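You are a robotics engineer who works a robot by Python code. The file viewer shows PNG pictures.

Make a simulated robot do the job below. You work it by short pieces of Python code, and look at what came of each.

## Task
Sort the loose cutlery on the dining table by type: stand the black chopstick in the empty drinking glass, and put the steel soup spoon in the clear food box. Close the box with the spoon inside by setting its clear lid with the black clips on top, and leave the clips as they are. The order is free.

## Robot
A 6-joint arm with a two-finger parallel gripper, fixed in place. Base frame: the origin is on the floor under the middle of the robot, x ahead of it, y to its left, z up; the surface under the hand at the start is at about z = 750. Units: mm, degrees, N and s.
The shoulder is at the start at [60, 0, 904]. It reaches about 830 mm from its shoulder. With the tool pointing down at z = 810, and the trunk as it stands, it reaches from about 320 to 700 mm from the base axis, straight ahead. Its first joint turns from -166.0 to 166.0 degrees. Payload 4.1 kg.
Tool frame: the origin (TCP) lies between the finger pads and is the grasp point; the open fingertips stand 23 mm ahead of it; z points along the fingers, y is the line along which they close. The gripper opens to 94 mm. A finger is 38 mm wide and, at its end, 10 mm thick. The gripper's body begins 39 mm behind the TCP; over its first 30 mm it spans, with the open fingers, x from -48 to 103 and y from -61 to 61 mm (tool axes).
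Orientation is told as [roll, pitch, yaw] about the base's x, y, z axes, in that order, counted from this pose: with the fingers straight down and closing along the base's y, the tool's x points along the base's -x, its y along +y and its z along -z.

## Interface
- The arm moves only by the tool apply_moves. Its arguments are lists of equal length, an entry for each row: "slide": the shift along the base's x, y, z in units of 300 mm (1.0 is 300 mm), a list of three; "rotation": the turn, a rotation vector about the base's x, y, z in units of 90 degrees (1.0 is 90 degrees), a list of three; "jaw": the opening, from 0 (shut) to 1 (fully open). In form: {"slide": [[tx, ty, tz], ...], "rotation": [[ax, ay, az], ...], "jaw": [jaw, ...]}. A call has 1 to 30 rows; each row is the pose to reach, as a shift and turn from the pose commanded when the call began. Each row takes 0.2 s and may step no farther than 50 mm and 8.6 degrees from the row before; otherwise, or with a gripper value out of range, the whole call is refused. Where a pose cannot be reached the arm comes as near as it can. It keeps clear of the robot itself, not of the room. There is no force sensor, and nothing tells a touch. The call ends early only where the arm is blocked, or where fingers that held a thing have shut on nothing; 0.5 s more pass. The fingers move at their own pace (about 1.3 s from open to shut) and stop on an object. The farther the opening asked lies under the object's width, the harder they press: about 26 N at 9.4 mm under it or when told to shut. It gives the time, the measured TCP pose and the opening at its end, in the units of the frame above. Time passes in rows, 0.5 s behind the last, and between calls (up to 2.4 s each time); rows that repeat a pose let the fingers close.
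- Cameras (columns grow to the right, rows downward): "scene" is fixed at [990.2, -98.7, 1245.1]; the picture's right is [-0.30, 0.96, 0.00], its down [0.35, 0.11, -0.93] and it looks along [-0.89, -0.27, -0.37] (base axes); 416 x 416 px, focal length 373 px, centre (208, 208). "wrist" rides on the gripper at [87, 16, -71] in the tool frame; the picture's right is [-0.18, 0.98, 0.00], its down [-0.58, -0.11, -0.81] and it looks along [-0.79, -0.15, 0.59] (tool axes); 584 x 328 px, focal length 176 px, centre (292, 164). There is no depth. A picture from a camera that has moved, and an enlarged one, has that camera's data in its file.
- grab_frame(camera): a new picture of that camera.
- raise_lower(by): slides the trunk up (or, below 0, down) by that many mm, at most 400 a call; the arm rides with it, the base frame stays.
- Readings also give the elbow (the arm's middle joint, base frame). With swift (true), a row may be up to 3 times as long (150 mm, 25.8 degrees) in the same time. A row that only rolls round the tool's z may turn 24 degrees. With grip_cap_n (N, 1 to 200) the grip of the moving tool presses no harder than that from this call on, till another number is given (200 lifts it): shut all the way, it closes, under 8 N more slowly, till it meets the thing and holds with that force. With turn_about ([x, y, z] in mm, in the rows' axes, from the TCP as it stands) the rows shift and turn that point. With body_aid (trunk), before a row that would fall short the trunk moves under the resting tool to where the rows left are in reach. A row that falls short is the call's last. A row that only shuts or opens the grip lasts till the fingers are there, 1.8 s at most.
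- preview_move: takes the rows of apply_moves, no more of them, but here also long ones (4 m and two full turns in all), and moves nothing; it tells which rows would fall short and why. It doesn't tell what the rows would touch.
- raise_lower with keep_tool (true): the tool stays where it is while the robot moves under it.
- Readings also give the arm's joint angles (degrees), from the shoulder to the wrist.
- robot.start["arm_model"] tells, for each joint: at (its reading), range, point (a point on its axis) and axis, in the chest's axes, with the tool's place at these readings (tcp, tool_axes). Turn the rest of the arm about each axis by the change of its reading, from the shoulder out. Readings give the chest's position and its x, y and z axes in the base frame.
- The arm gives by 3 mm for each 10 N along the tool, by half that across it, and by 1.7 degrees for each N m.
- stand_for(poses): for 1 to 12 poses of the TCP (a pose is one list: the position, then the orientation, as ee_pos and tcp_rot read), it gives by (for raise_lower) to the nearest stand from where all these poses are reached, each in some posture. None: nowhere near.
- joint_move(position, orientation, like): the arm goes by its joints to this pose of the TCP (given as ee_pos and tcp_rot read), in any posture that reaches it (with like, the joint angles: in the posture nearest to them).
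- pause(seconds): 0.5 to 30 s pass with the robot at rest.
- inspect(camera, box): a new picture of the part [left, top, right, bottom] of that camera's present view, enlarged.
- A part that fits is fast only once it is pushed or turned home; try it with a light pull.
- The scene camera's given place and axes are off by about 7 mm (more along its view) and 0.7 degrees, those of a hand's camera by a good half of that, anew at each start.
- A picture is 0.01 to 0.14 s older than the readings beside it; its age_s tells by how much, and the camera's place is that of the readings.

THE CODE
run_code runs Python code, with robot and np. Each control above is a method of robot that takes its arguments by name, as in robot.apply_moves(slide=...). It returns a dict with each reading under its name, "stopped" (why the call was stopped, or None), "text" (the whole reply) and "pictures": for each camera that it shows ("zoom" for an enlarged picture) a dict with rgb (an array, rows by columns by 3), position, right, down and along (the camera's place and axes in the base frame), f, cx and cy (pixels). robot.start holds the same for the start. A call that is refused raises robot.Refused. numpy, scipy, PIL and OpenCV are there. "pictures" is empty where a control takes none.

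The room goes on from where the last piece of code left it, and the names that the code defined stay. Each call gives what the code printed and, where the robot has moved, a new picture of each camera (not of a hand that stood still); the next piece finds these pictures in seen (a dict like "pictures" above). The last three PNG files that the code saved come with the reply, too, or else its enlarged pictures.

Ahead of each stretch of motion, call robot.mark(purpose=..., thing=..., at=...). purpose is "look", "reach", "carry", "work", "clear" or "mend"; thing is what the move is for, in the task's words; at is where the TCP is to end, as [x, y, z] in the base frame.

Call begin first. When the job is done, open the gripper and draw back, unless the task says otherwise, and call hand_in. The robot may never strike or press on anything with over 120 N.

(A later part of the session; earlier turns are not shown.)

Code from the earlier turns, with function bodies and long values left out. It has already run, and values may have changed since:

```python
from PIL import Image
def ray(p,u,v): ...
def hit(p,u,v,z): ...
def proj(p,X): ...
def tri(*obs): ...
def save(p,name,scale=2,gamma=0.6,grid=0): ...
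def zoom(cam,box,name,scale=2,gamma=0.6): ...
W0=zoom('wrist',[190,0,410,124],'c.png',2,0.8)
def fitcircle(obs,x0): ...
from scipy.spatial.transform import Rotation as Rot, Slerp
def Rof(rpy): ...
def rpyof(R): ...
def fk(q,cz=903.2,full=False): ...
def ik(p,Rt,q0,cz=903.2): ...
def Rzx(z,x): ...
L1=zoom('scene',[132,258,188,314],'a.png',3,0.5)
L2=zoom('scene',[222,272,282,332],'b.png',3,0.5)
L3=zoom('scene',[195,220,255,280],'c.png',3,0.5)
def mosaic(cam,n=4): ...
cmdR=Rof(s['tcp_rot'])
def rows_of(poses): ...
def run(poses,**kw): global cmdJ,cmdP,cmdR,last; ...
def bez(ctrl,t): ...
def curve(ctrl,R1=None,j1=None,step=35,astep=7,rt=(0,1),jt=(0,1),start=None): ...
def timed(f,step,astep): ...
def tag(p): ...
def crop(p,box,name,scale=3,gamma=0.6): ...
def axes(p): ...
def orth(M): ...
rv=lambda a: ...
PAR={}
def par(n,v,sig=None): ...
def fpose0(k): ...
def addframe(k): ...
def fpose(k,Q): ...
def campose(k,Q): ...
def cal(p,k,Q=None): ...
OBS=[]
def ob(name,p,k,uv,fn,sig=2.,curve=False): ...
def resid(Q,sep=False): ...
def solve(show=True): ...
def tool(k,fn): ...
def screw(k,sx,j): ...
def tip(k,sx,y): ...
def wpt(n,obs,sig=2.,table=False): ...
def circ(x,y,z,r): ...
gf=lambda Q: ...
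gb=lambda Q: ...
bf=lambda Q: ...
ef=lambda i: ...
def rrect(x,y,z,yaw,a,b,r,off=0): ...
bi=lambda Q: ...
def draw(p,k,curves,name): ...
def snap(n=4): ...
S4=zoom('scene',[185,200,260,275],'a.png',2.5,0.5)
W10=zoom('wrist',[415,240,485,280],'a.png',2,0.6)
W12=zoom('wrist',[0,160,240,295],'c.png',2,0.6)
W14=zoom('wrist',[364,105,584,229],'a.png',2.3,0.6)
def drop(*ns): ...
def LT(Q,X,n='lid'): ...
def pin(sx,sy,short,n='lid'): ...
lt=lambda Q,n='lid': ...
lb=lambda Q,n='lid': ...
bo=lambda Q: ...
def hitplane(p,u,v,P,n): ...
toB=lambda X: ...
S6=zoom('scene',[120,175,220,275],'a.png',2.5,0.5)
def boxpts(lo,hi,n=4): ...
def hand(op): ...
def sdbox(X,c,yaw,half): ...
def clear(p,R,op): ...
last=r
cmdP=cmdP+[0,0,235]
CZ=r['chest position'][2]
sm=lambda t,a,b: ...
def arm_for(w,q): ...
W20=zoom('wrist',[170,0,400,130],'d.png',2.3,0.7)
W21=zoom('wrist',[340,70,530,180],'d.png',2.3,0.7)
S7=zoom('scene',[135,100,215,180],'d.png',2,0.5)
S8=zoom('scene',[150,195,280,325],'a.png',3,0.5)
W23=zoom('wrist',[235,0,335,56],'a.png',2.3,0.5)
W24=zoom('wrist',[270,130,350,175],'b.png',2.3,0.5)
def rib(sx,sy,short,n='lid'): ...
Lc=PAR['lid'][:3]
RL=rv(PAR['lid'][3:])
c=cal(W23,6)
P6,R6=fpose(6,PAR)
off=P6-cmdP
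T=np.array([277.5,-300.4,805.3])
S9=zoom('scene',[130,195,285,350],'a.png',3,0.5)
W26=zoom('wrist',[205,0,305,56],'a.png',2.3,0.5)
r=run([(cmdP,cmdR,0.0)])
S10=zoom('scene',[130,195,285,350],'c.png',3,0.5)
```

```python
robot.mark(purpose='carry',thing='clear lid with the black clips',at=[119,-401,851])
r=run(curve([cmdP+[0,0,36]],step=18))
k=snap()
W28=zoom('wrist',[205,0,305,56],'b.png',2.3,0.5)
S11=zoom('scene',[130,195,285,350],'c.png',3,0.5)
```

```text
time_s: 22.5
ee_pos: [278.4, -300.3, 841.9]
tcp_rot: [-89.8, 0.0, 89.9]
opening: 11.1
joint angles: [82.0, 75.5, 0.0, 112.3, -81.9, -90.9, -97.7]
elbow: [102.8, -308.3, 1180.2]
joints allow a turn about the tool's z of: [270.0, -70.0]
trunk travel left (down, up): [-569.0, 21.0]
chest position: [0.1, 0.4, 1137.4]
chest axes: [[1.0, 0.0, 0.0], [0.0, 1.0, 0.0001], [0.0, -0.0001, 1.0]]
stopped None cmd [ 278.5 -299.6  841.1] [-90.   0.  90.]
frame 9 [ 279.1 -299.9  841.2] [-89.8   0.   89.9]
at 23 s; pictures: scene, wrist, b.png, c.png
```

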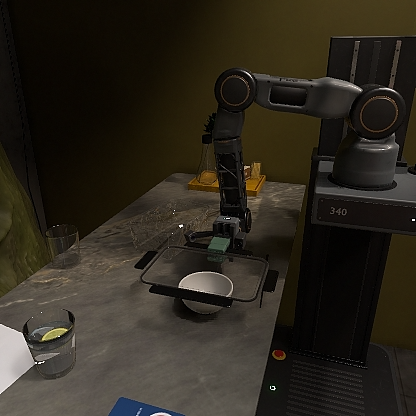

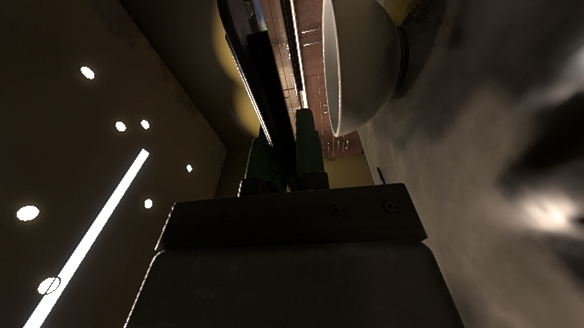

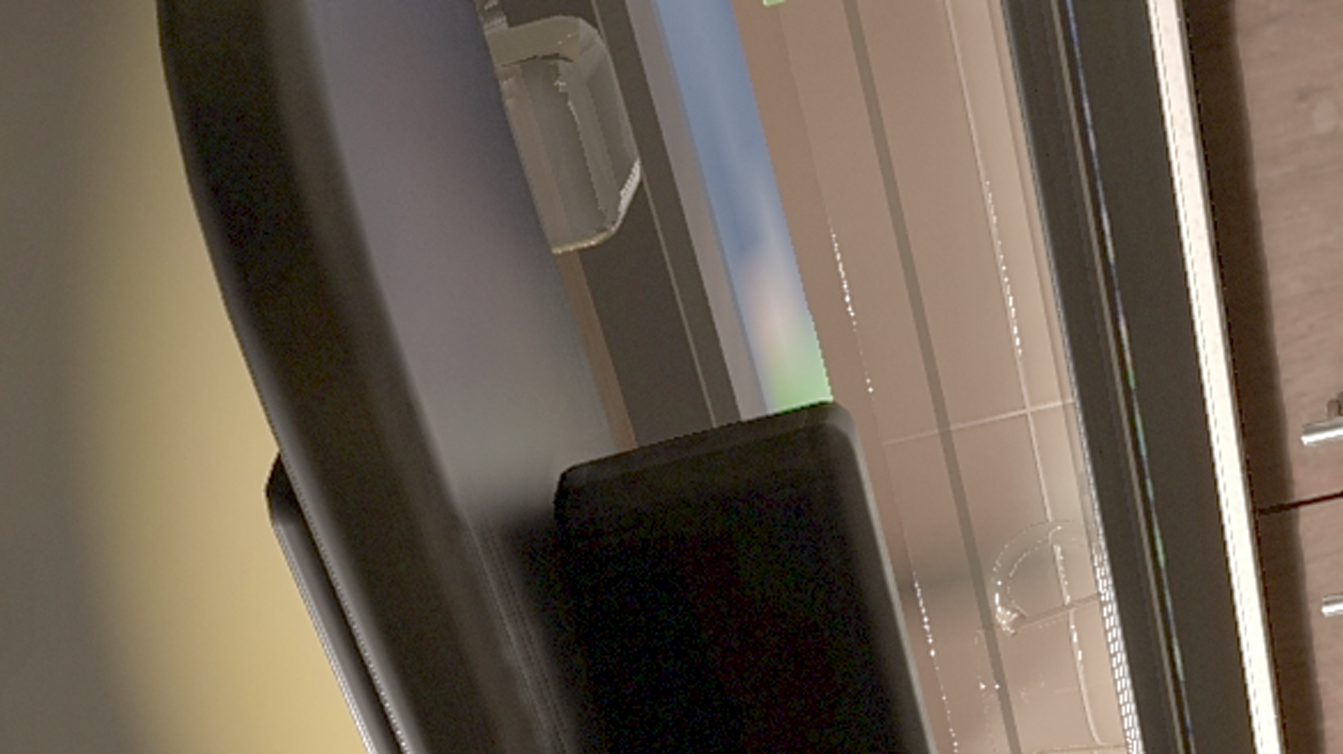

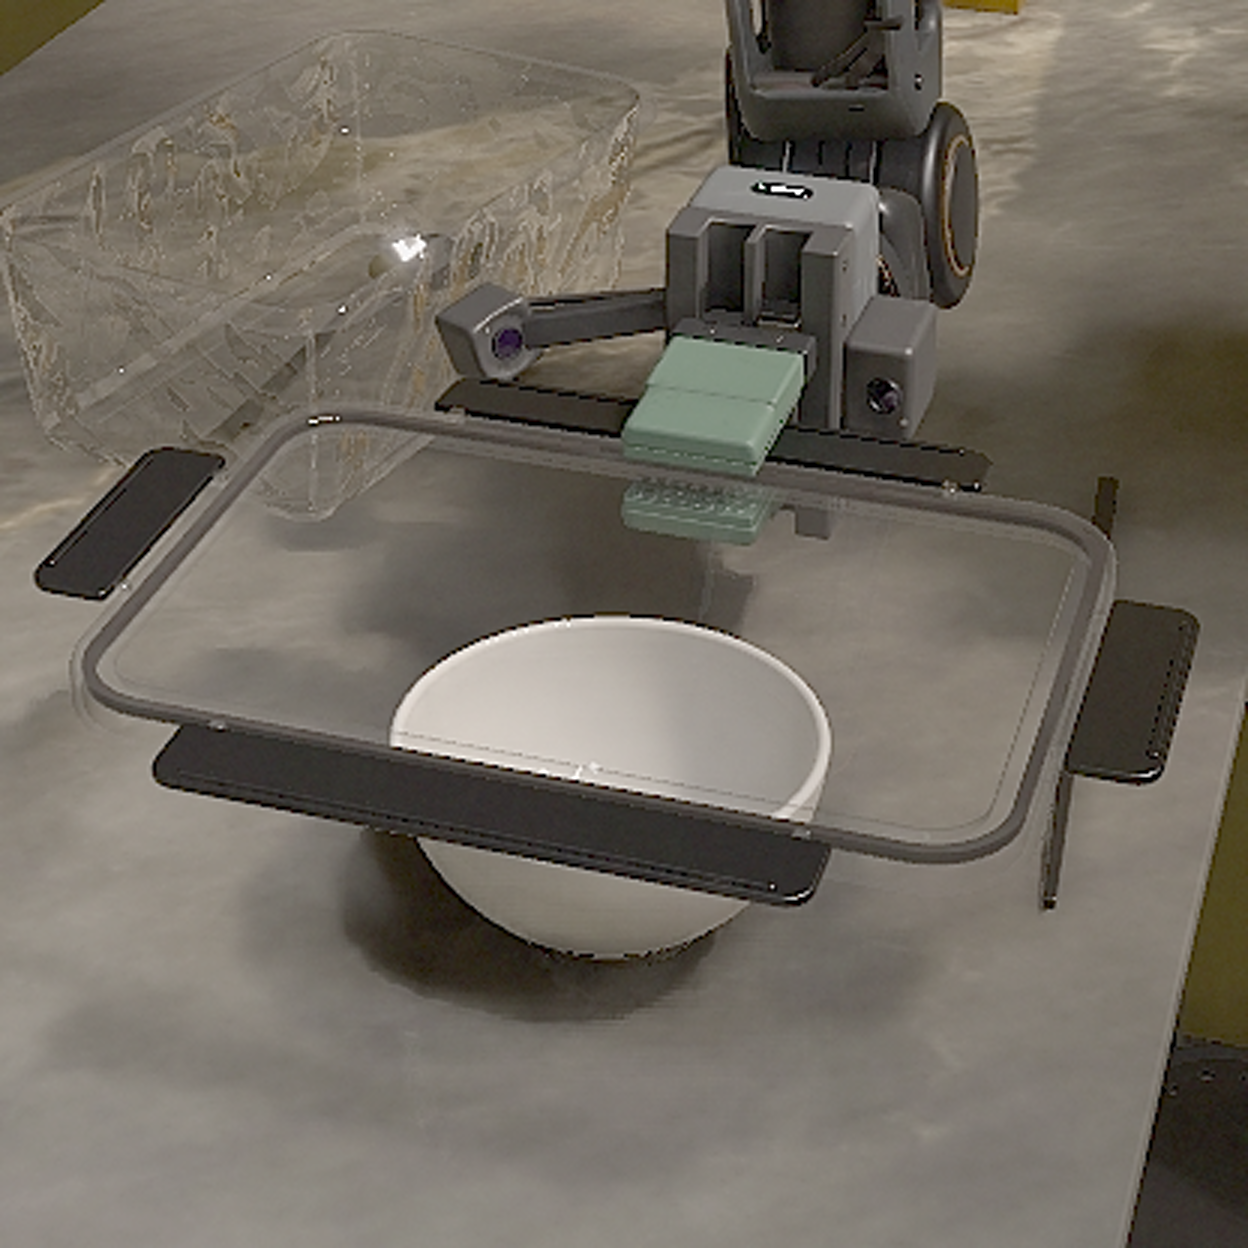

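```python
ob('rib',W26,7,(243,495),rib(-1,-1,0),12)
ob('lens',S9,'s',(510,443),tool(7,lambda Q:Q['lens']));ob('lens',S10,'s',(510,444),tool(8,lambda Q:Q['lens']));ob('lens',S11,'s',(507,343),tool(9,lambda Q:Q['lens']))
for sx,uv in [(1,(625,526)),(-1,(752,545))]:ob('tip',S9,'s',uv,tip(7,sx,-19.6),3)
P8,R8=fpose(8,PAR)
LHp=R8.T@(PAR['lid'][:3]+[0,0,0.4]-P8);LHR=R8.T@rv([0,0.25,0])@rv(PAR['lid'][3:]);print(LHp)
P9,R9=fpose(9,PAR)
def lidpts(P,R,X): return (np.asarray(X,float)@LHR.T+LHp)@R.T+P
print(proj(cal(S11,'s'),lidpts(P9,R9,[[80.4,-71.7,0],[80.4,71.7,0],[-80.4,71.7,0],[-80.4,-71.7,0]])),'seen (218,724) (800,831) (948,488) (456,414)')
def lid_target(th,s0,dz,lat=0):
    B=PAR['box'];Rz=rv([0,0,B[3]-90]);Rl=Rz@rv([0,th,0])
    c=B[:3]+Rz@[s0,lat,0];c[2]+=dz-(Rl@[74,0,-3.4])[2]
    R=Rl@LHR.T;return c-R@LHp,R
pH,RH=lid_target(9.3,6,16);print(pH,rpyof(RH))
w0=cmdP-177*cmdR[:,2];w1=pH-177*RH[:,2];Rs=cmdR.copy()
yawT=PAR['box'][3]-90;Rt=Rot.from_matrix(rv([0,0,-yawT])@RH@Rs.T).as_rotvec(degrees=True)
def f(t):
    R=rv([0,0,yawT*sm(t,.05,.92)])@rv(Rt*sm(t,.6,1))@Rs
    w=bez([w0,w0+[0,0,120],w1+[0,0,35],w1],t);return w+177*R[:,2],R,0.0
ps=timed(f,28,6.5);q=last['joint angles'];print(len(ps))
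LP=np.vstack([rrect(0,0,-10.4,0,80.6,120.6,26),[[104,60,-9],[104,-60,-9],[30,144,-9],[-30,144,-9],[30,-144,-9],[-30,-144,-9]]])
B=PAR['box'];mn=99
for p,R,j in ps:
    q,_=ik(p,R,q,CZ);cl=sdbox(lidpts(p,R,LP),[B[0],B[1],792.3],B[3],[118,79,42]).min();mn=min(mn,cl,clear(p,R,11)[1]);print(p,clear(p,R,11)[1].round(),cl.round(),q)
if mn>5:
    run(ps);k=snap()
    S12=zoom('scene',[115,170,225,280],'a.png',3,0.5);W29=zoom('wrist',[200,0,500,200],'b.png',2.3,0.5)
```

```text
[ 0.8 -3.3 90.3]
[[217.8 727.4]
 [801.5 837. ]
 [949.3 493.9]
 [455.1 418.3]] seen (218,724) (800,831) (948,488) (456,414)
[ 118.4 -408.4  876.7] [-80.9   0.1 -12.5]
20
[ 278.7 -299.4  851.9] 22.0 68.0 [ 81.9  73.6   0.  113.8 -82.  -91.  -97.4]
[ 280.  -301.   873.3] 23.0 73.0 [ 81.6  69.6   0.  117.3 -80.7 -91.1 -96.8]
[ 282.3 -314.7  894.1] 32.0 75.0 [ 80.9  65.7   0.  120.8 -74.3 -91.8 -96.2]
[ 282.1 -330.2  905.5] 40.0 75.0 [ 80.1  63.5   0.  122.9 -67.3 -92.5 -95.9]
[ 279.8 -345.4  913.1] 46.0 76.0 [ 79.4  62.    0.  124.3 -60.3 -93.2 -95.5]
[ 275.4 -360.   918.7] 52.0 79.0 [ 78.7  60.9   0.  125.5 -53.3 -93.9 -95.2]
[ 269.  -373.7  922.9] 56.0 82.0 [ 78.   60.1   0.  126.5 -46.3 -94.6 -94.8]
[ 260.7 -386.3  926.2] 59.0 85.0 [ 77.3  59.4   0.  127.4 -39.3 -95.3 -94.3]
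[ 250.8 -397.6  928.6] 62.0 87.0 [ 76.6  59.    0.  128.1 -32.3 -96.  -93.8]
[ 239.4 -407.4  930.3] 59.0 89.0 [ 75.8  58.6   0.  128.7 -25.3 -96.6 -93.1]
[ 226.7 -415.5  931.4] 57.0 90.0 [ 75.1  58.4   0.  129.3 -18.2 -97.3 -92.4]
[ 212.8 -421.8  932. ] 56.0 90.0 [ 74.3  58.3   0.  129.7 -11.1 -97.9 -91.5]
[ 197.9 -426.2  932. ] 55.0 90.0 [ 73.5  58.3   0.  130.1  -3.9 -98.4 -90.6]
[ 182.4 -428.5  930.9] 54.0 89.0 [ 72.7  58.5   0.  130.4   3.3 -98.7 -89.5]
[ 166.5 -428.7  927.8] 52.0 84.0 [ 71.8  58.8   0.  130.7  10.5 -98.5 -88.3]
[ 150.7 -426.6  922.3] 49.0 75.0 [ 70.9  59.2   0.  130.8  17.6 -97.7 -87. ]
[ 135.3 -422.2  914. ] 47.0 62.0 [ 70.   59.9   0.  130.8  24.5 -96.2 -85.6]
[ 121.4 -415.1  901.1] 48.0 42.0 [ 68.9  61.    0.  130.5  31.2 -93.9 -84.1]
[ 117.6 -409.5  885.6] 32.0 20.0 [ 68.   62.8   0.  129.7  34.1 -91.9 -83.1]
[ 118.4 -408.4  876.7] 23.0 9.0 [ 67.8  64.1   0.  128.8  34.2 -91.6 -82.7]
time_s: 26.9
ee_pos: [119.3, -407.2, 877.8]
tcp_rot: [-80.9, -0.1, -12.6]
opening: 11.1
joint angles: [67.7, 64.1, 0.0, 129.0, 34.4, -91.7, -82.5]
elbow: [170.8, -275.2, 1241.9]
joints allow a turn about the tool's z of: [250.0, -90.0]
trunk travel left (down, up): [-569.0, 21.0]
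chest position: [0.1, 0.2, 1137.4]
chest axes: [[1.0, 0.0, 0.0], [0.0, 1.0, 0.0003], [0.0, -0.0003, 1.0]]
stopped None cmd [ 118.4 -408.4  876.7] [-80.9   0.1 -12.5]
frame 10 [ 119.7 -407.7  877.1] [-80.9  -0.  -12.6]
at 27 s; pictures: scene, wrist, a.png, b.png
```

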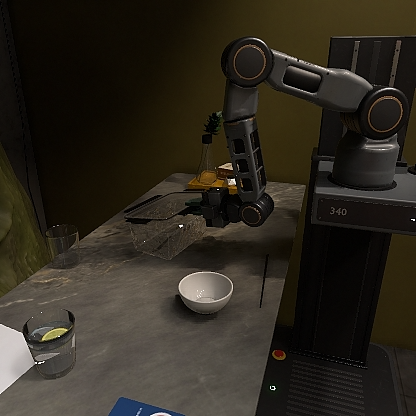

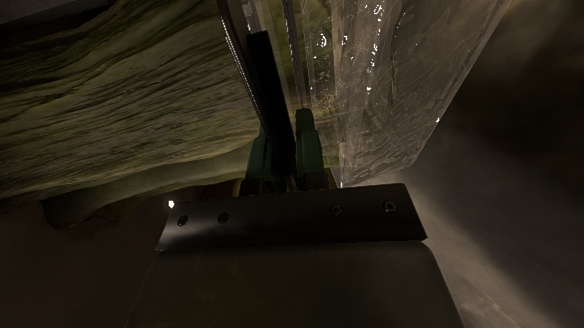

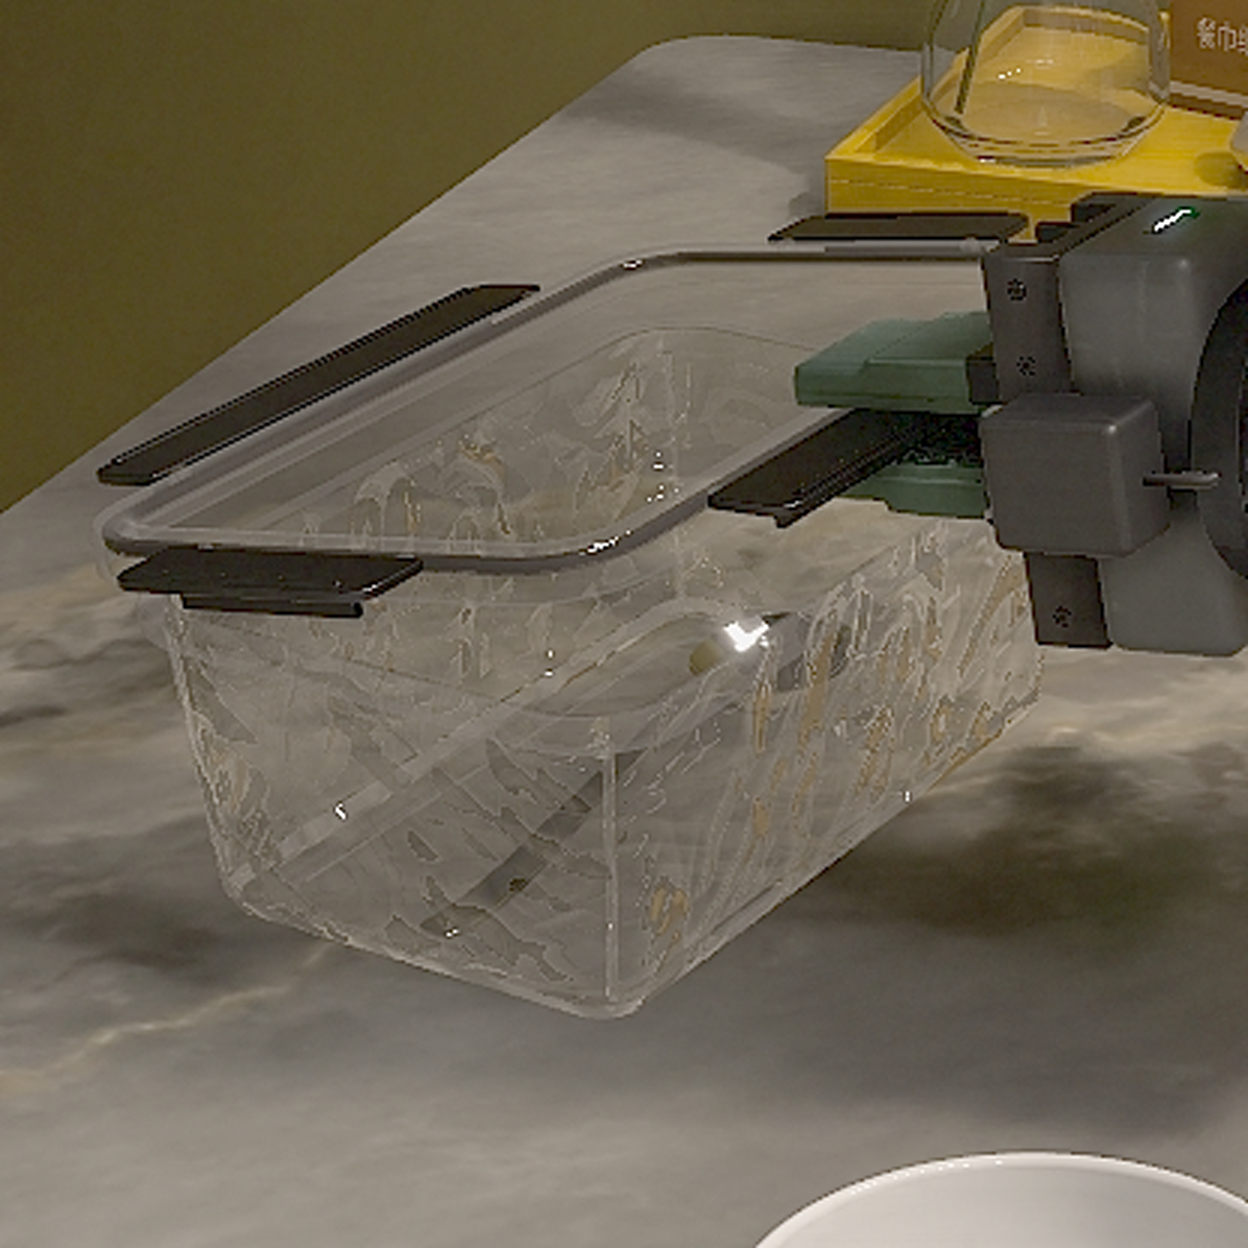

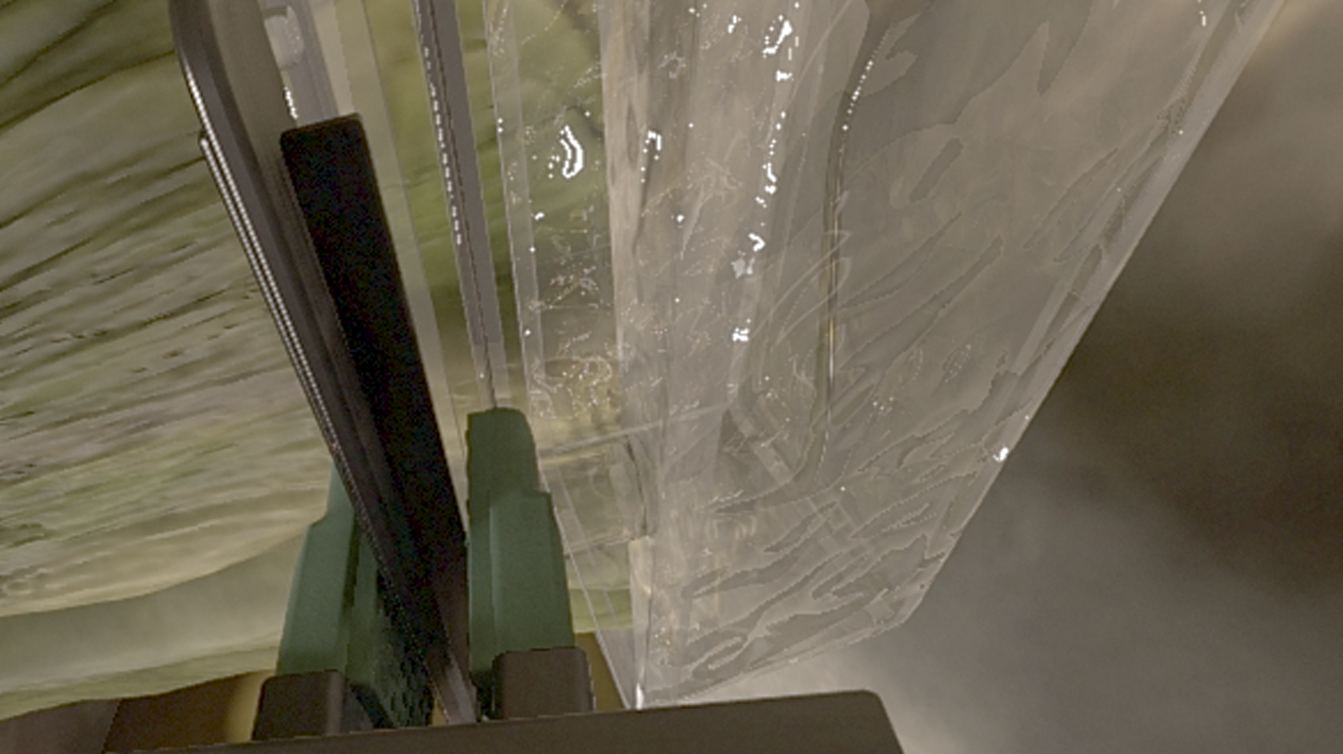

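```python
for j,uv in [(0,(1017,289)),(1,(1026,366)),(3,(1062,616))]:ob('scr',S12,'s',uv,screw(10,-1,j))
S13=zoom('scene',[119,198,164,243],'a.png',3,0.5)
S14=zoom('scene',[150,182,210,242],'b.png',3,0.5)
W30=zoom('wrist',[285,105,445,195],'c.png',2.3,0.5)
```

```text
at 27 s; pictures: a.png, b.png, c.png
```

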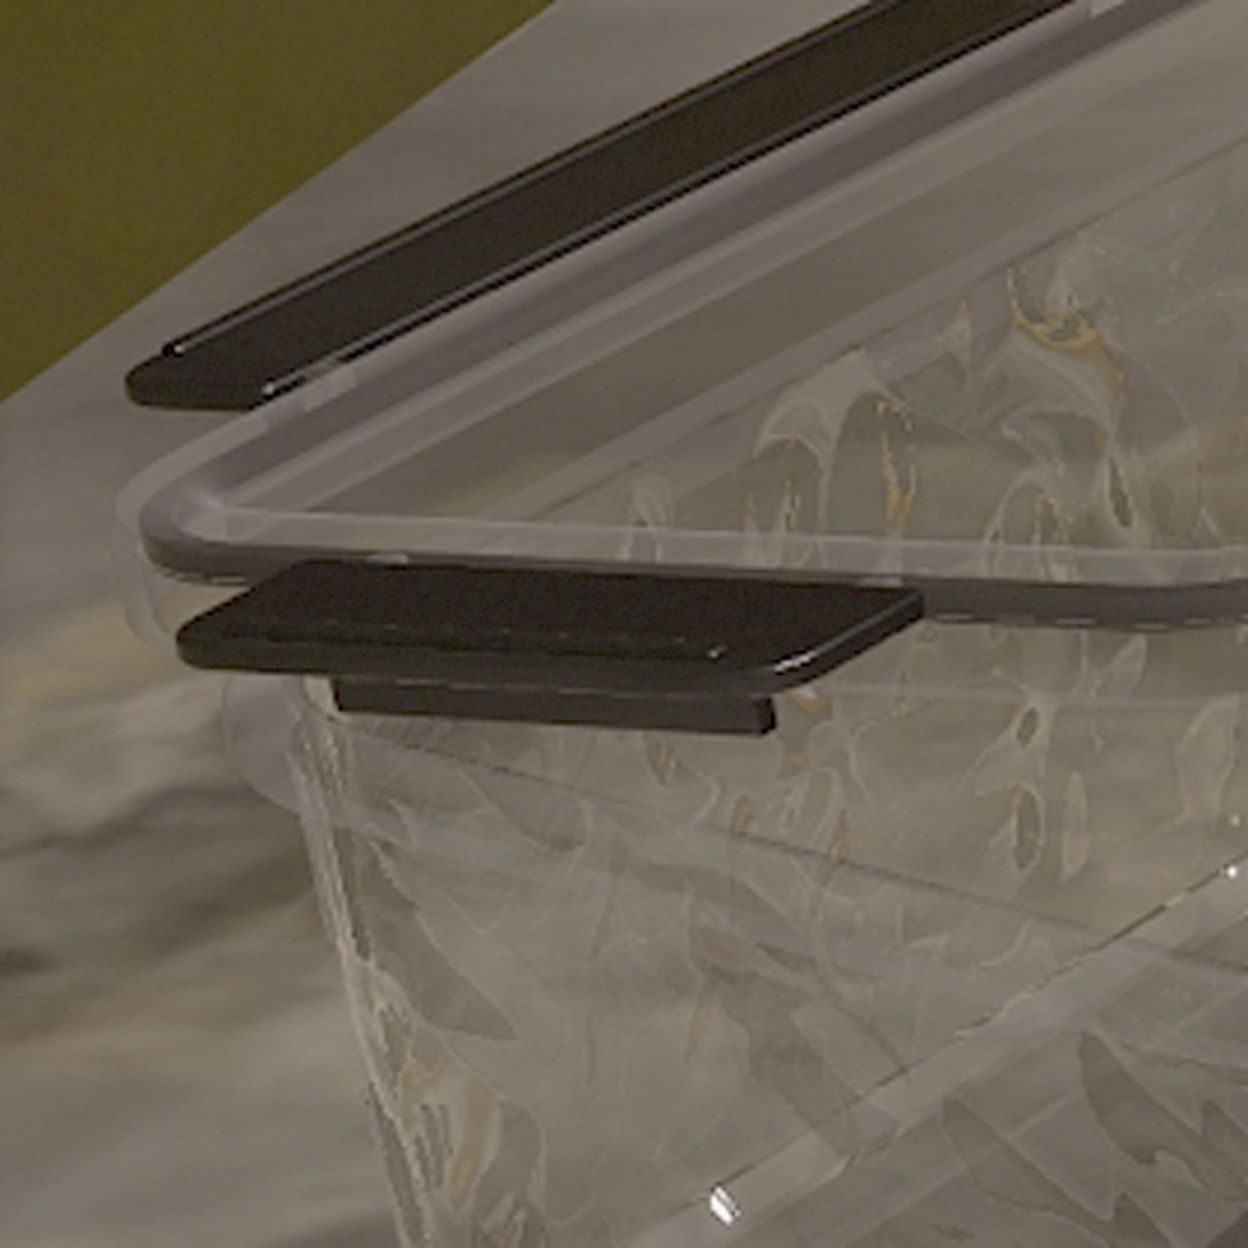

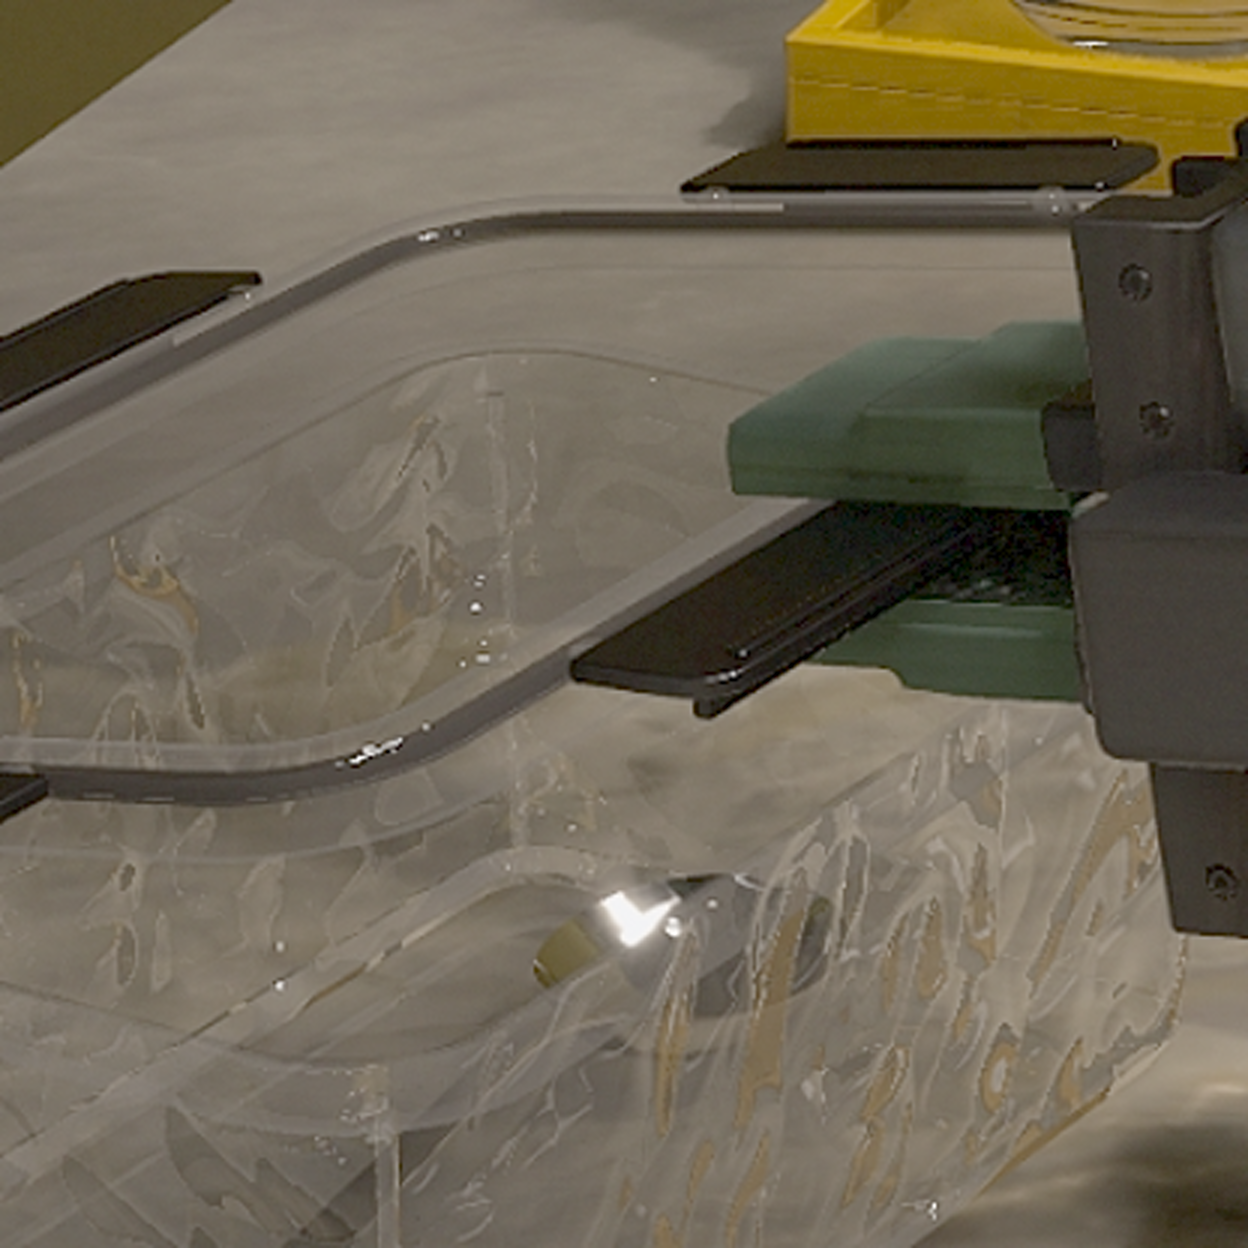

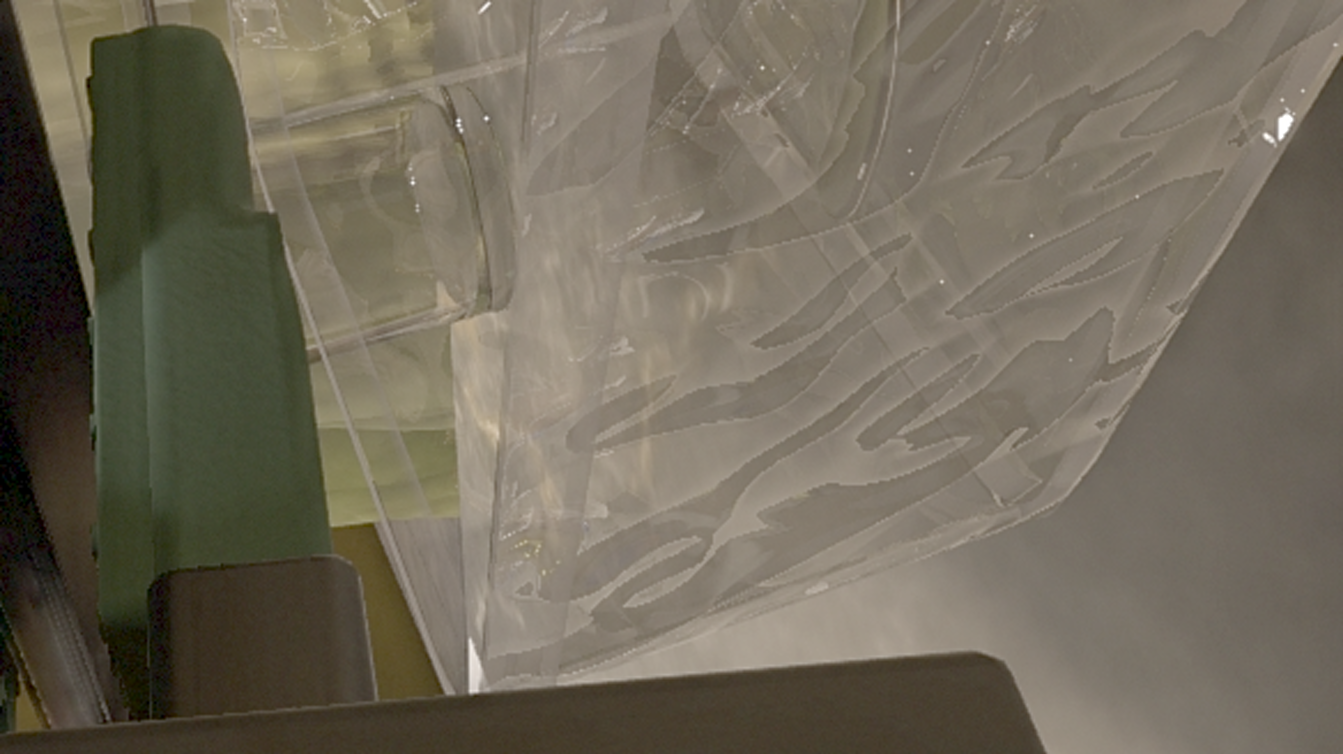

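```python
LHp0,LHR0=LHp.copy(),LHR.copy()
par('lh',np.zeros(6),[.7,1,.7,.7,.2,.4])
def LH(Q): return LHp0+Q['lh'][:3],rv(Q['lh'][3:])@LHR0
def LT(Q,X,n='lid'):
    X=np.asarray(X,float)
    if isinstance(n,str):return X@rv(Q[n][3:]).T+Q[n][:3]
    P,R=fpose(n,Q);a,b=LH(Q);return (X@b.T+a)@R.T+P
for p,fn,a,uv in [(S13,rib,(1,1,0),(172,346)),(S13,pin,(1,1,0),(328,378)),(S13,pin,(1,1,1),(392,564)),(S13,pin,(-1,1,1),(878,589)),(S13,rib,(-1,1,1),(717,652)),(S14,rib,(1,-1,0),(130,280)),(S14,pin,(1,-1,0),(236,295)),(S14,pin,(1,-1,1),(712,196)),(S14,pin,(-1,-1,1),(1048,197)),(S14,rib,(-1,-1,1),(1115,141)),(S14,rib,(1,-1,1),(778,144))]:ob('h%s'%(a,),p,'s',uv,fn(*a,10),3 if fn is rib else 5)
for fn,a,uv in [(pin,(1,-1,0),(218,724)),(pin,(1,1,0),(800,831)),(pin,(-1,1,0),(948,488)),(pin,(-1,-1,0),(456,414)),(pin,(1,-1,1),(122,586)),(rib,(1,1,0),(773,886)),(rib,(1,-1,1),(51,563)),(rib,(1,1,1),(1150,752))]:ob('g%s'%(a,),S11,'s',uv,fn(*a,9),2)
ob('lt10',S13,'s',[(116,505),(150,466),(240,417)],lambda Q:lt(Q,10),5,True);ob('lt10',S14,'s',[(400,222),(500,200),(600,196)],lambda Q:lt(Q,10),5,True)
ob('lb10',S13,'s',[(130,620),(165,660),(900,695),(1200,709)],lambda Q:lb(Q,10),5,True);ob('lb10',S14,'s',[(100,860),(300,858),(450,822),(500,799)],lambda Q:lb(Q,10),5,True)
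par('kn',[-80.5,-70,-3],[1,1,1]);ob('kn',W26,7,(677,172),lambda Q:LT(Q,Q['kn']),3);ob('kn',W28,9,(640,172),lambda Q:LT(Q,Q['kn'],9),3)
par('fb',[-4]);bb=lambda Q:rrect(*(Q['box']+[0,0,Q['fb'][0],0,0,0,0]),Q['fl'][0])
ob('bb',S13,'s',[(225,745),(260,790),(330,822)],bb,5,True);ob('bb',S14,'s',[(200,1112),(300,1133),(400,1134),(480,1115)],bb,4,True)
ob('bb',W30,10,[(650,130),(600,400),(555,670)],bb,3,True);ob('bb',W12,2,[(0,192),(400,303),(770,400)],bb,3,True)
ob('bi',W12,2,[(0,298),(400,398),(745,480),(0,530),(400,563),(700,577)],bi,2,True)
ob('bi',S13,'s',[(500,772),(800,850),(1100,935)],bi,4,True);ob('bi',W30,10,[(305,310),(383,505),(455,690),(533,60),(510,350),(488,600)],bi,4,True)
ob('bo',W20,5,[(862,678),(920,670),(965,657),(1046,450),(1038,570),(600,712),(700,703)],bo,2,True)
solve(False)
for a in resid(PAR,True)[-42:]:print(*a)
def lid_in_box(n):
    B=PAR['box'];Rz=rv([0,0,B[3]-90]);X=(LT(PAR,[[0,0,0],[100,0,0],[0,100,0],[74,-100,-3.4],[74,100,-3.4]],n)-B[:3])@Rz
    a,b=(X[1]-X[0])/100,(X[2]-X[0])/100
    with np.printoptions(precision=2):print('centre',X[0],'rpy',Rot.from_matrix(np.c_[a,b,np.cross(a,b)]).as_euler('xyz',degrees=True),'far gasket',X[3],X[4])
lid_in_box(10)
draw(S13,'s',[bi(PAR),bb(PAR),lt(PAR,10),lb(PAR,10)],'a.png');draw(S14,'s',[bi(PAR),bb(PAR),lt(PAR,10),lb(PAR,10)],'b.png');draw(W29,10,[bi(PAR),bb(PAR),lt(PAR,10),lb(PAR,10)],'c.png')
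```

```text
sc [10.22  1.33  6.53  0.22 -0.37  0.3 ] +- [1.4  1.11 1.08 0.05 0.06 0.07]
wm [ 0.24  1.59 -0.03  0.08  0.14  0.05] +- [0.25 0.17 0.42 0.06 0.07 0.08]
f0 [ 0.   -0.07 -0.26 -0.03  0.01  0.01] +- [0.42 0.37 0.43 0.06 0.08 0.07]
f1 [ 0.34  0.04  0.35 -0.01 -0.01 -0.08] +- [0.44 0.28 0.31 0.06 0.09 0.1 ]
screw [ 25.85  39.25  21.48 -47.81] +- [0.3  0.14 0.15 0.39]
tip [17.79 23.04] +- [0.28 0.41]
zt [749.78] +- [0.49]
ch0 [ 107.93 -212.08  756.17] +- [0.61 0.47 0.5 ]
ch1 [ 107.39 -206.18  756.13] +- [0.57 0.47 0.48]
neck [  56.9  -343.59  763.46] +- [1.01 0.99 0.98]
stick [ 626.66 -359.29] +- [1.18 1.01]
streak [ 466.38 -648.96] +- [1.95 2.3 ]
glass [ 299.08 -705.56  841.22   39.97] +- [0.77 0.8  0.57 0.26]
gb [34.13] +- [0.76]
bowl [ 369.52 -300.    804.82   57.02] +- [0.81 0.51 0.63 0.34]
edge [-150.23 -749.51    0.07] +- [0.8  1.15 0.11]
box [  99.5  -489.92  834.29  -12.28  110.12   70.01   20.39] +- [0.41 0.35 0.38 0.17 0.35 0.31 0.95]
fl [ 7.57 -1.47] +- [0.38 0.46]
f2 [-0.76 -0.17 -0.19  0.08 -0.04  0.05] +- [0.55 0.31 0.31 0.06 0.07 0.08]
f3 [-0.05  0.2   0.14  0.02  0.03  0.03] +- [0.38 0.31 0.32 0.07 0.09 0.07]
lid [ 369.84 -300.18  809.39    0.04   -0.04   -0.01] +- [0.47 0.36 0.42 0.07 0.11 0.09]
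pins [ 80.46  71.74  30.13 121.44] +- [0.3  0.2  0.27 0.28]
lo [ 80.62 120.76  26.16   0.35 -10.56] +- [0.54 0.43 1.37 0.23 0.22]
chtip [ 335.92 -187.22  751.85] +- [0.91 0.53 0.72]
spot2 [ 101.88 -701.94] +- [0.99 1.48]
spot3 [ 121.38 -737.1 ] +- [1.04 1.07]
f4 [ 0.11  0.2  -0.59 -0.02 -0.01 -0.01] +- [0.49 0.39 0.46 0.1  0.1  0.1 ]
f5 [ 0.44  0.17 -0.23 -0.03 -0.03 -0.01] +- [0.5  0.34 0.36 0.07 0.08 0.07]
f6 [ 0.19  0.06  0.93  0.01  0.02 -0.05] +- [0.45 0.39 0.43 0.09 0.1  0.11]
rib [102.6   71.47  29.21 142.69   2.37] +- [0.3  0.19 0.21 0.29 0.17]
lens [ 87.71  16.87 -75.48] +- [0.42 0.46 0.65]
f7 [-0.01 -0.16 -0.15  0.02 -0.    0.01] +- [0.47 0.32 0.37 0.1  0.1  0.1 ]
f8 [-0.05 -0.01  0.1  -0.01  0.01 -0.  ] +- [0.48 0.43 0.46 0.1  0.1  0.1 ]
f9 [-0.43 -0.36  0.83  0.03 -0.12 -0.04] +- [0.64 0.39 0.57 0.1  0.15 0.09]
f10 [-0.07  0.03 -0.37  0.11  0.03  0.11] +- [0.42 0.36 0.39 0.14 0.09 0.13]
lh [-0.19  0.38  0.06 -0.68 -0.02  0.08] +- [0.32 0.32 0.44 0.16 0.12 0.1 ]
kn [-80.29 -70.41  -3.76] +- [1.   0.34 0.37]
fb [-5.27] +- [0.26]
rib 7 [ 12.7 -11.7]
lens s [-0.6  1.8]
lens s [-0.   0.6]
lens s [ 0.1 -0.3]
tip s [0.1 1.9]
tip s [-3.9  2.9]
scr s [-3.4  0.5]
scr s [-1.3 -1.2]
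scr s [-0.5 -0.2]
h(1, 1, 0) s [-4.1  0.2]
h(1, 1, 0) s [ 6.3 -2.5]
h(1, 1, 1) s [-9.   2.9]
h(-1, 1, 1) s [2.8 3.5]
h(-1, 1, 1) s [ 2.2 -1.7]
h(1, -1, 0) s [-2.6 -1.8]
h(1, -1, 0) s [12.2 -1.2]
h(1, -1, 1) s [-1.2  1.5]
h(-1, -1, 1) s [1.3 0.9]
h(-1, -1, 1) s [0.4 0.2]
h(1, -1, 1) s [11.9 -1.7]
g(1, -1, 0) s [-0.5  2.6]
g(1, 1, 0) s [0.2 4.2]
g(-1, 1, 0) s [ 0.5 -0.1]
g(-1, -1, 0) s [-1.3 -0.6]
g(1, -1, 1) s [ 1.3 -0.7]
g(1, 1, 0) s [ 0.8 -0.5]
g(1, -1, 1) s [-0.8 -0.2]
g(1, 1, 1) s [0.2 0.6]
lt10 s [ 6.4  0.8 -1.2]
lt10 s [-1.1 -2.2 -0.5]
lb10 s [ -1.5 -10.    3.1   0.4]
lb10 s [ 0.6  2.1 -1.5 -3.4]
kn 7 [-0.1  0.1]
kn 9 [-0.  0.]
bb s [ 3.3 -0.1 -3.9]
bb s [-1.1 -3.1 -6.6 -4.6]
bb 10 [-9.6 -2.7 -0.7]
bb 2 [62.6 36.6 -1.4]
bi 2 [-2.7  0.  -1.8 -1.3 -0.2 -0. ]
bi s [ 0.2  3.1 -0.9]
bi 10 [-5.1  0.2 -0.7  2.7  1.4  2.5]
bo 5 [ 0.2  0.1  2.9  2.6 -0.1  0.7 -2.2]
centre [ 4.97  1.12 30.85] rpy [ 0.14 10.1  -0.11] far gasket [ 77.   -99.01  14.29] [ 77.47 100.99  14.76]
at 27 s; pictures: a.png, b.png, c.png
```

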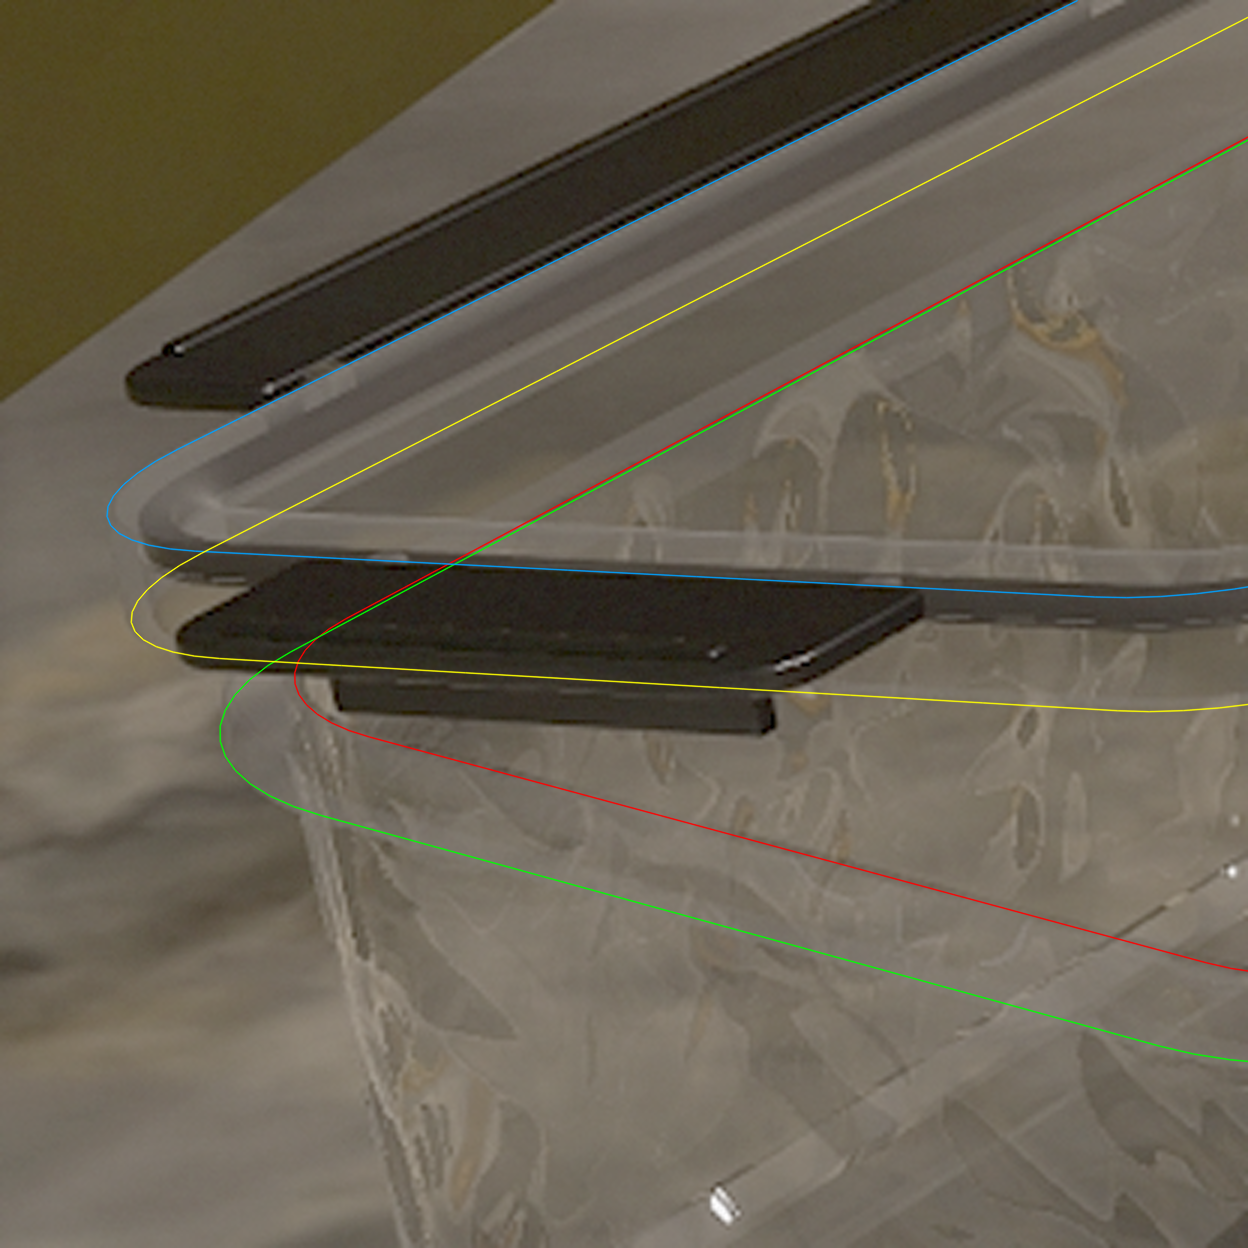

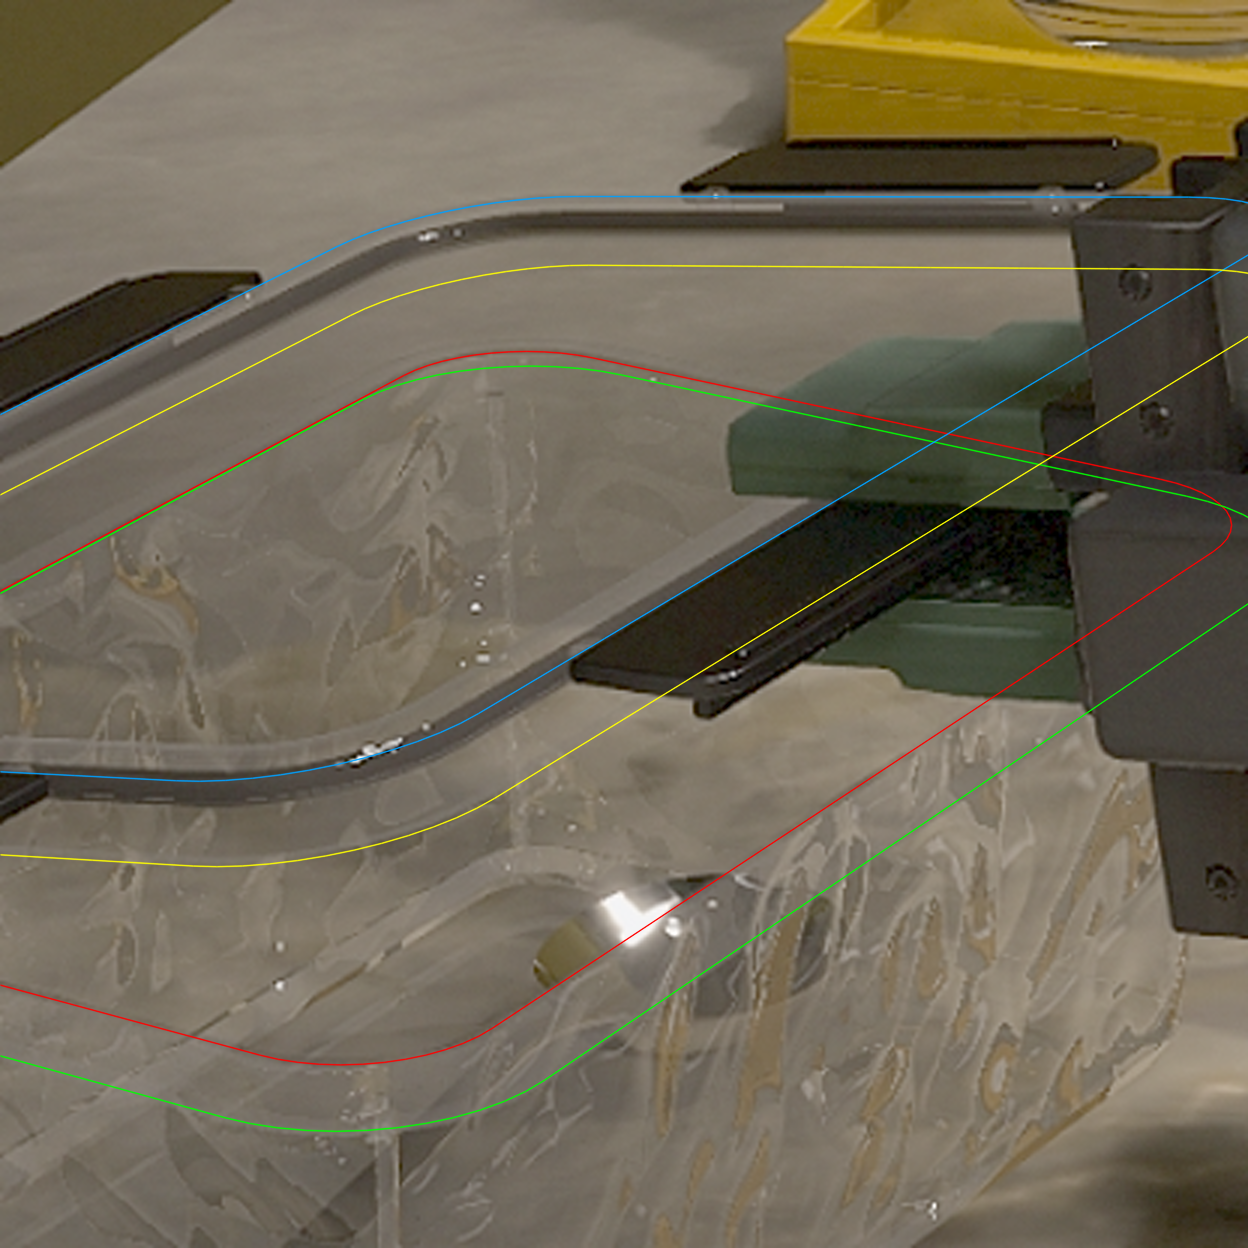

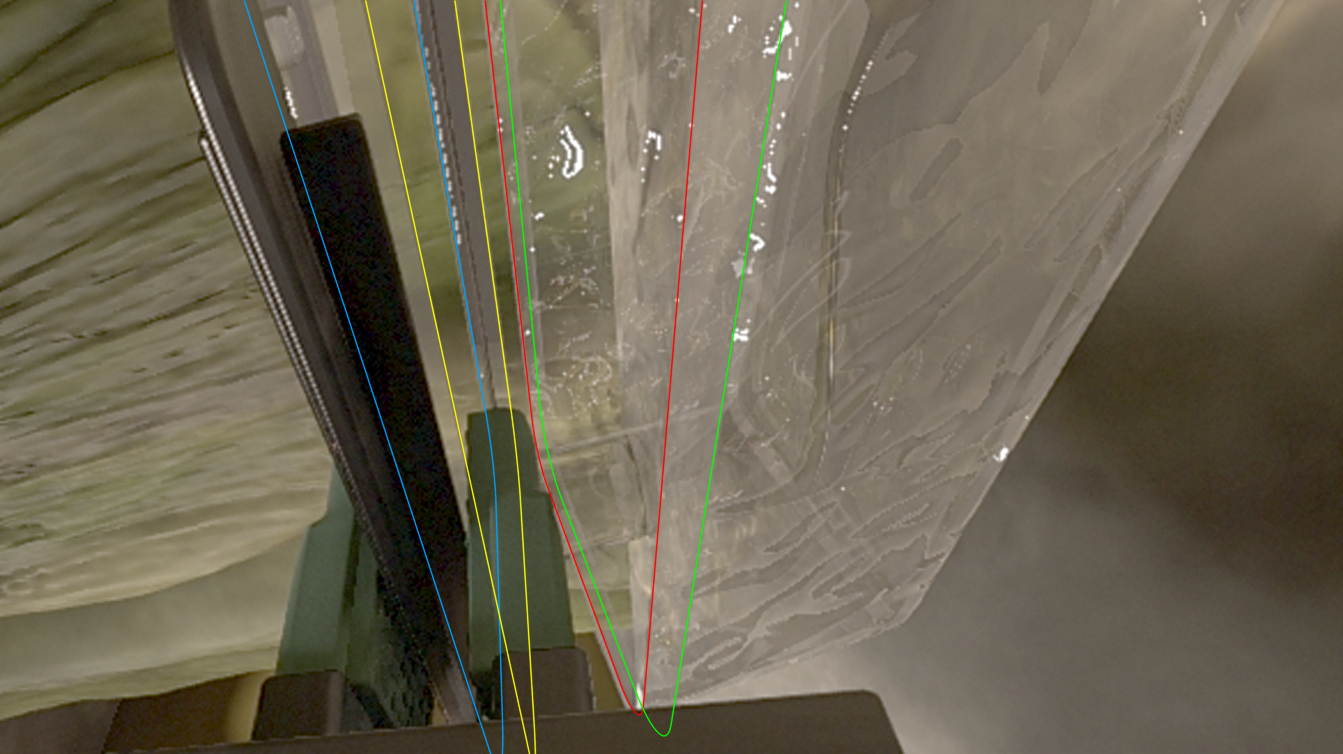

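```python
OBS[:]=[o for o in OBS if not(o[0]=='bb' and o[2]==2)]
Rz=rv([0,0,PAR['box'][3]-90])
T=cmdP+Rz@[-1.0,-1.25,-13.5];R1=Rz@rv([-0.14,0,0.11])@Rz.T@cmdR
robot.mark(purpose='carry',thing='clear lid with the black clips',at=T.tolist())
run(curve([cmdP+Rz@[0.5,-1.6,-5],T],R1,step=7));k=snap()
S15=zoom('scene',[119,203,164,248],'a.png',3,0.5)
S16=zoom('scene',[150,186,210,246],'b.png',3,0.5)
W31=zoom('wrist',[200,0,500,200],'c.png',2.3,0.5)
lid_in_box(k)
draw(W31,k,[bi(PAR),bb(PAR),lt(PAR,k),lb(PAR,k)],'c.png')
for p,fn,a in [(S15,rib,(1,1,0)),(S15,rib,(-1,1,1)),(S16,rib,(1,-1,0)),(S16,rib,(-1,-1,1))]:print(a,proj(cal(p,'s'),fn(*a,k)(PAR)))
```

```text
time_s: 28.0
ee_pos: [116.1, -406.4, 865.3]
tcp_rot: [-81.2, 0.3, -12.5]
opening: 11.1
joint angles: [68.0, 66.8, 0.0, 127.3, 34.2, -93.0, -82.2]
elbow: [175.8, -281.2, 1227.4]
joints allow a turn about the tool's z of: [250.0, -90.0]
trunk travel left (down, up): [-569.0, 21.0]
chest position: [0.1, 0.4, 1137.4]
chest axes: [[1.0, 0.0, 0.0], [0.0, 1.0, 0.0001], [0.0, -0.0001, 1.0]]
stopped None cmd [ 117.4 -407.2  863.2] [-80.9   0.2 -12.4]
frame 11 [ 116.7 -407.2  864.8] [-81.2   0.3 -12.5]
centre [ 5.24 -1.83 19.58] rpy [-0.14  9.65 -0.17] far gasket [  77.36 -102.06    4.07] [77.88 97.94  3.58]
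(1, 1, 0) [193.8 295. ]
(-1, 1, 1) [746.  623.4]
(1, -1, 0) [141.2 251.4]
(-1, -1, 1) [1124.4  120.6]
at 28 s; pictures: scene, wrist, a.png, b.png, c.png
```

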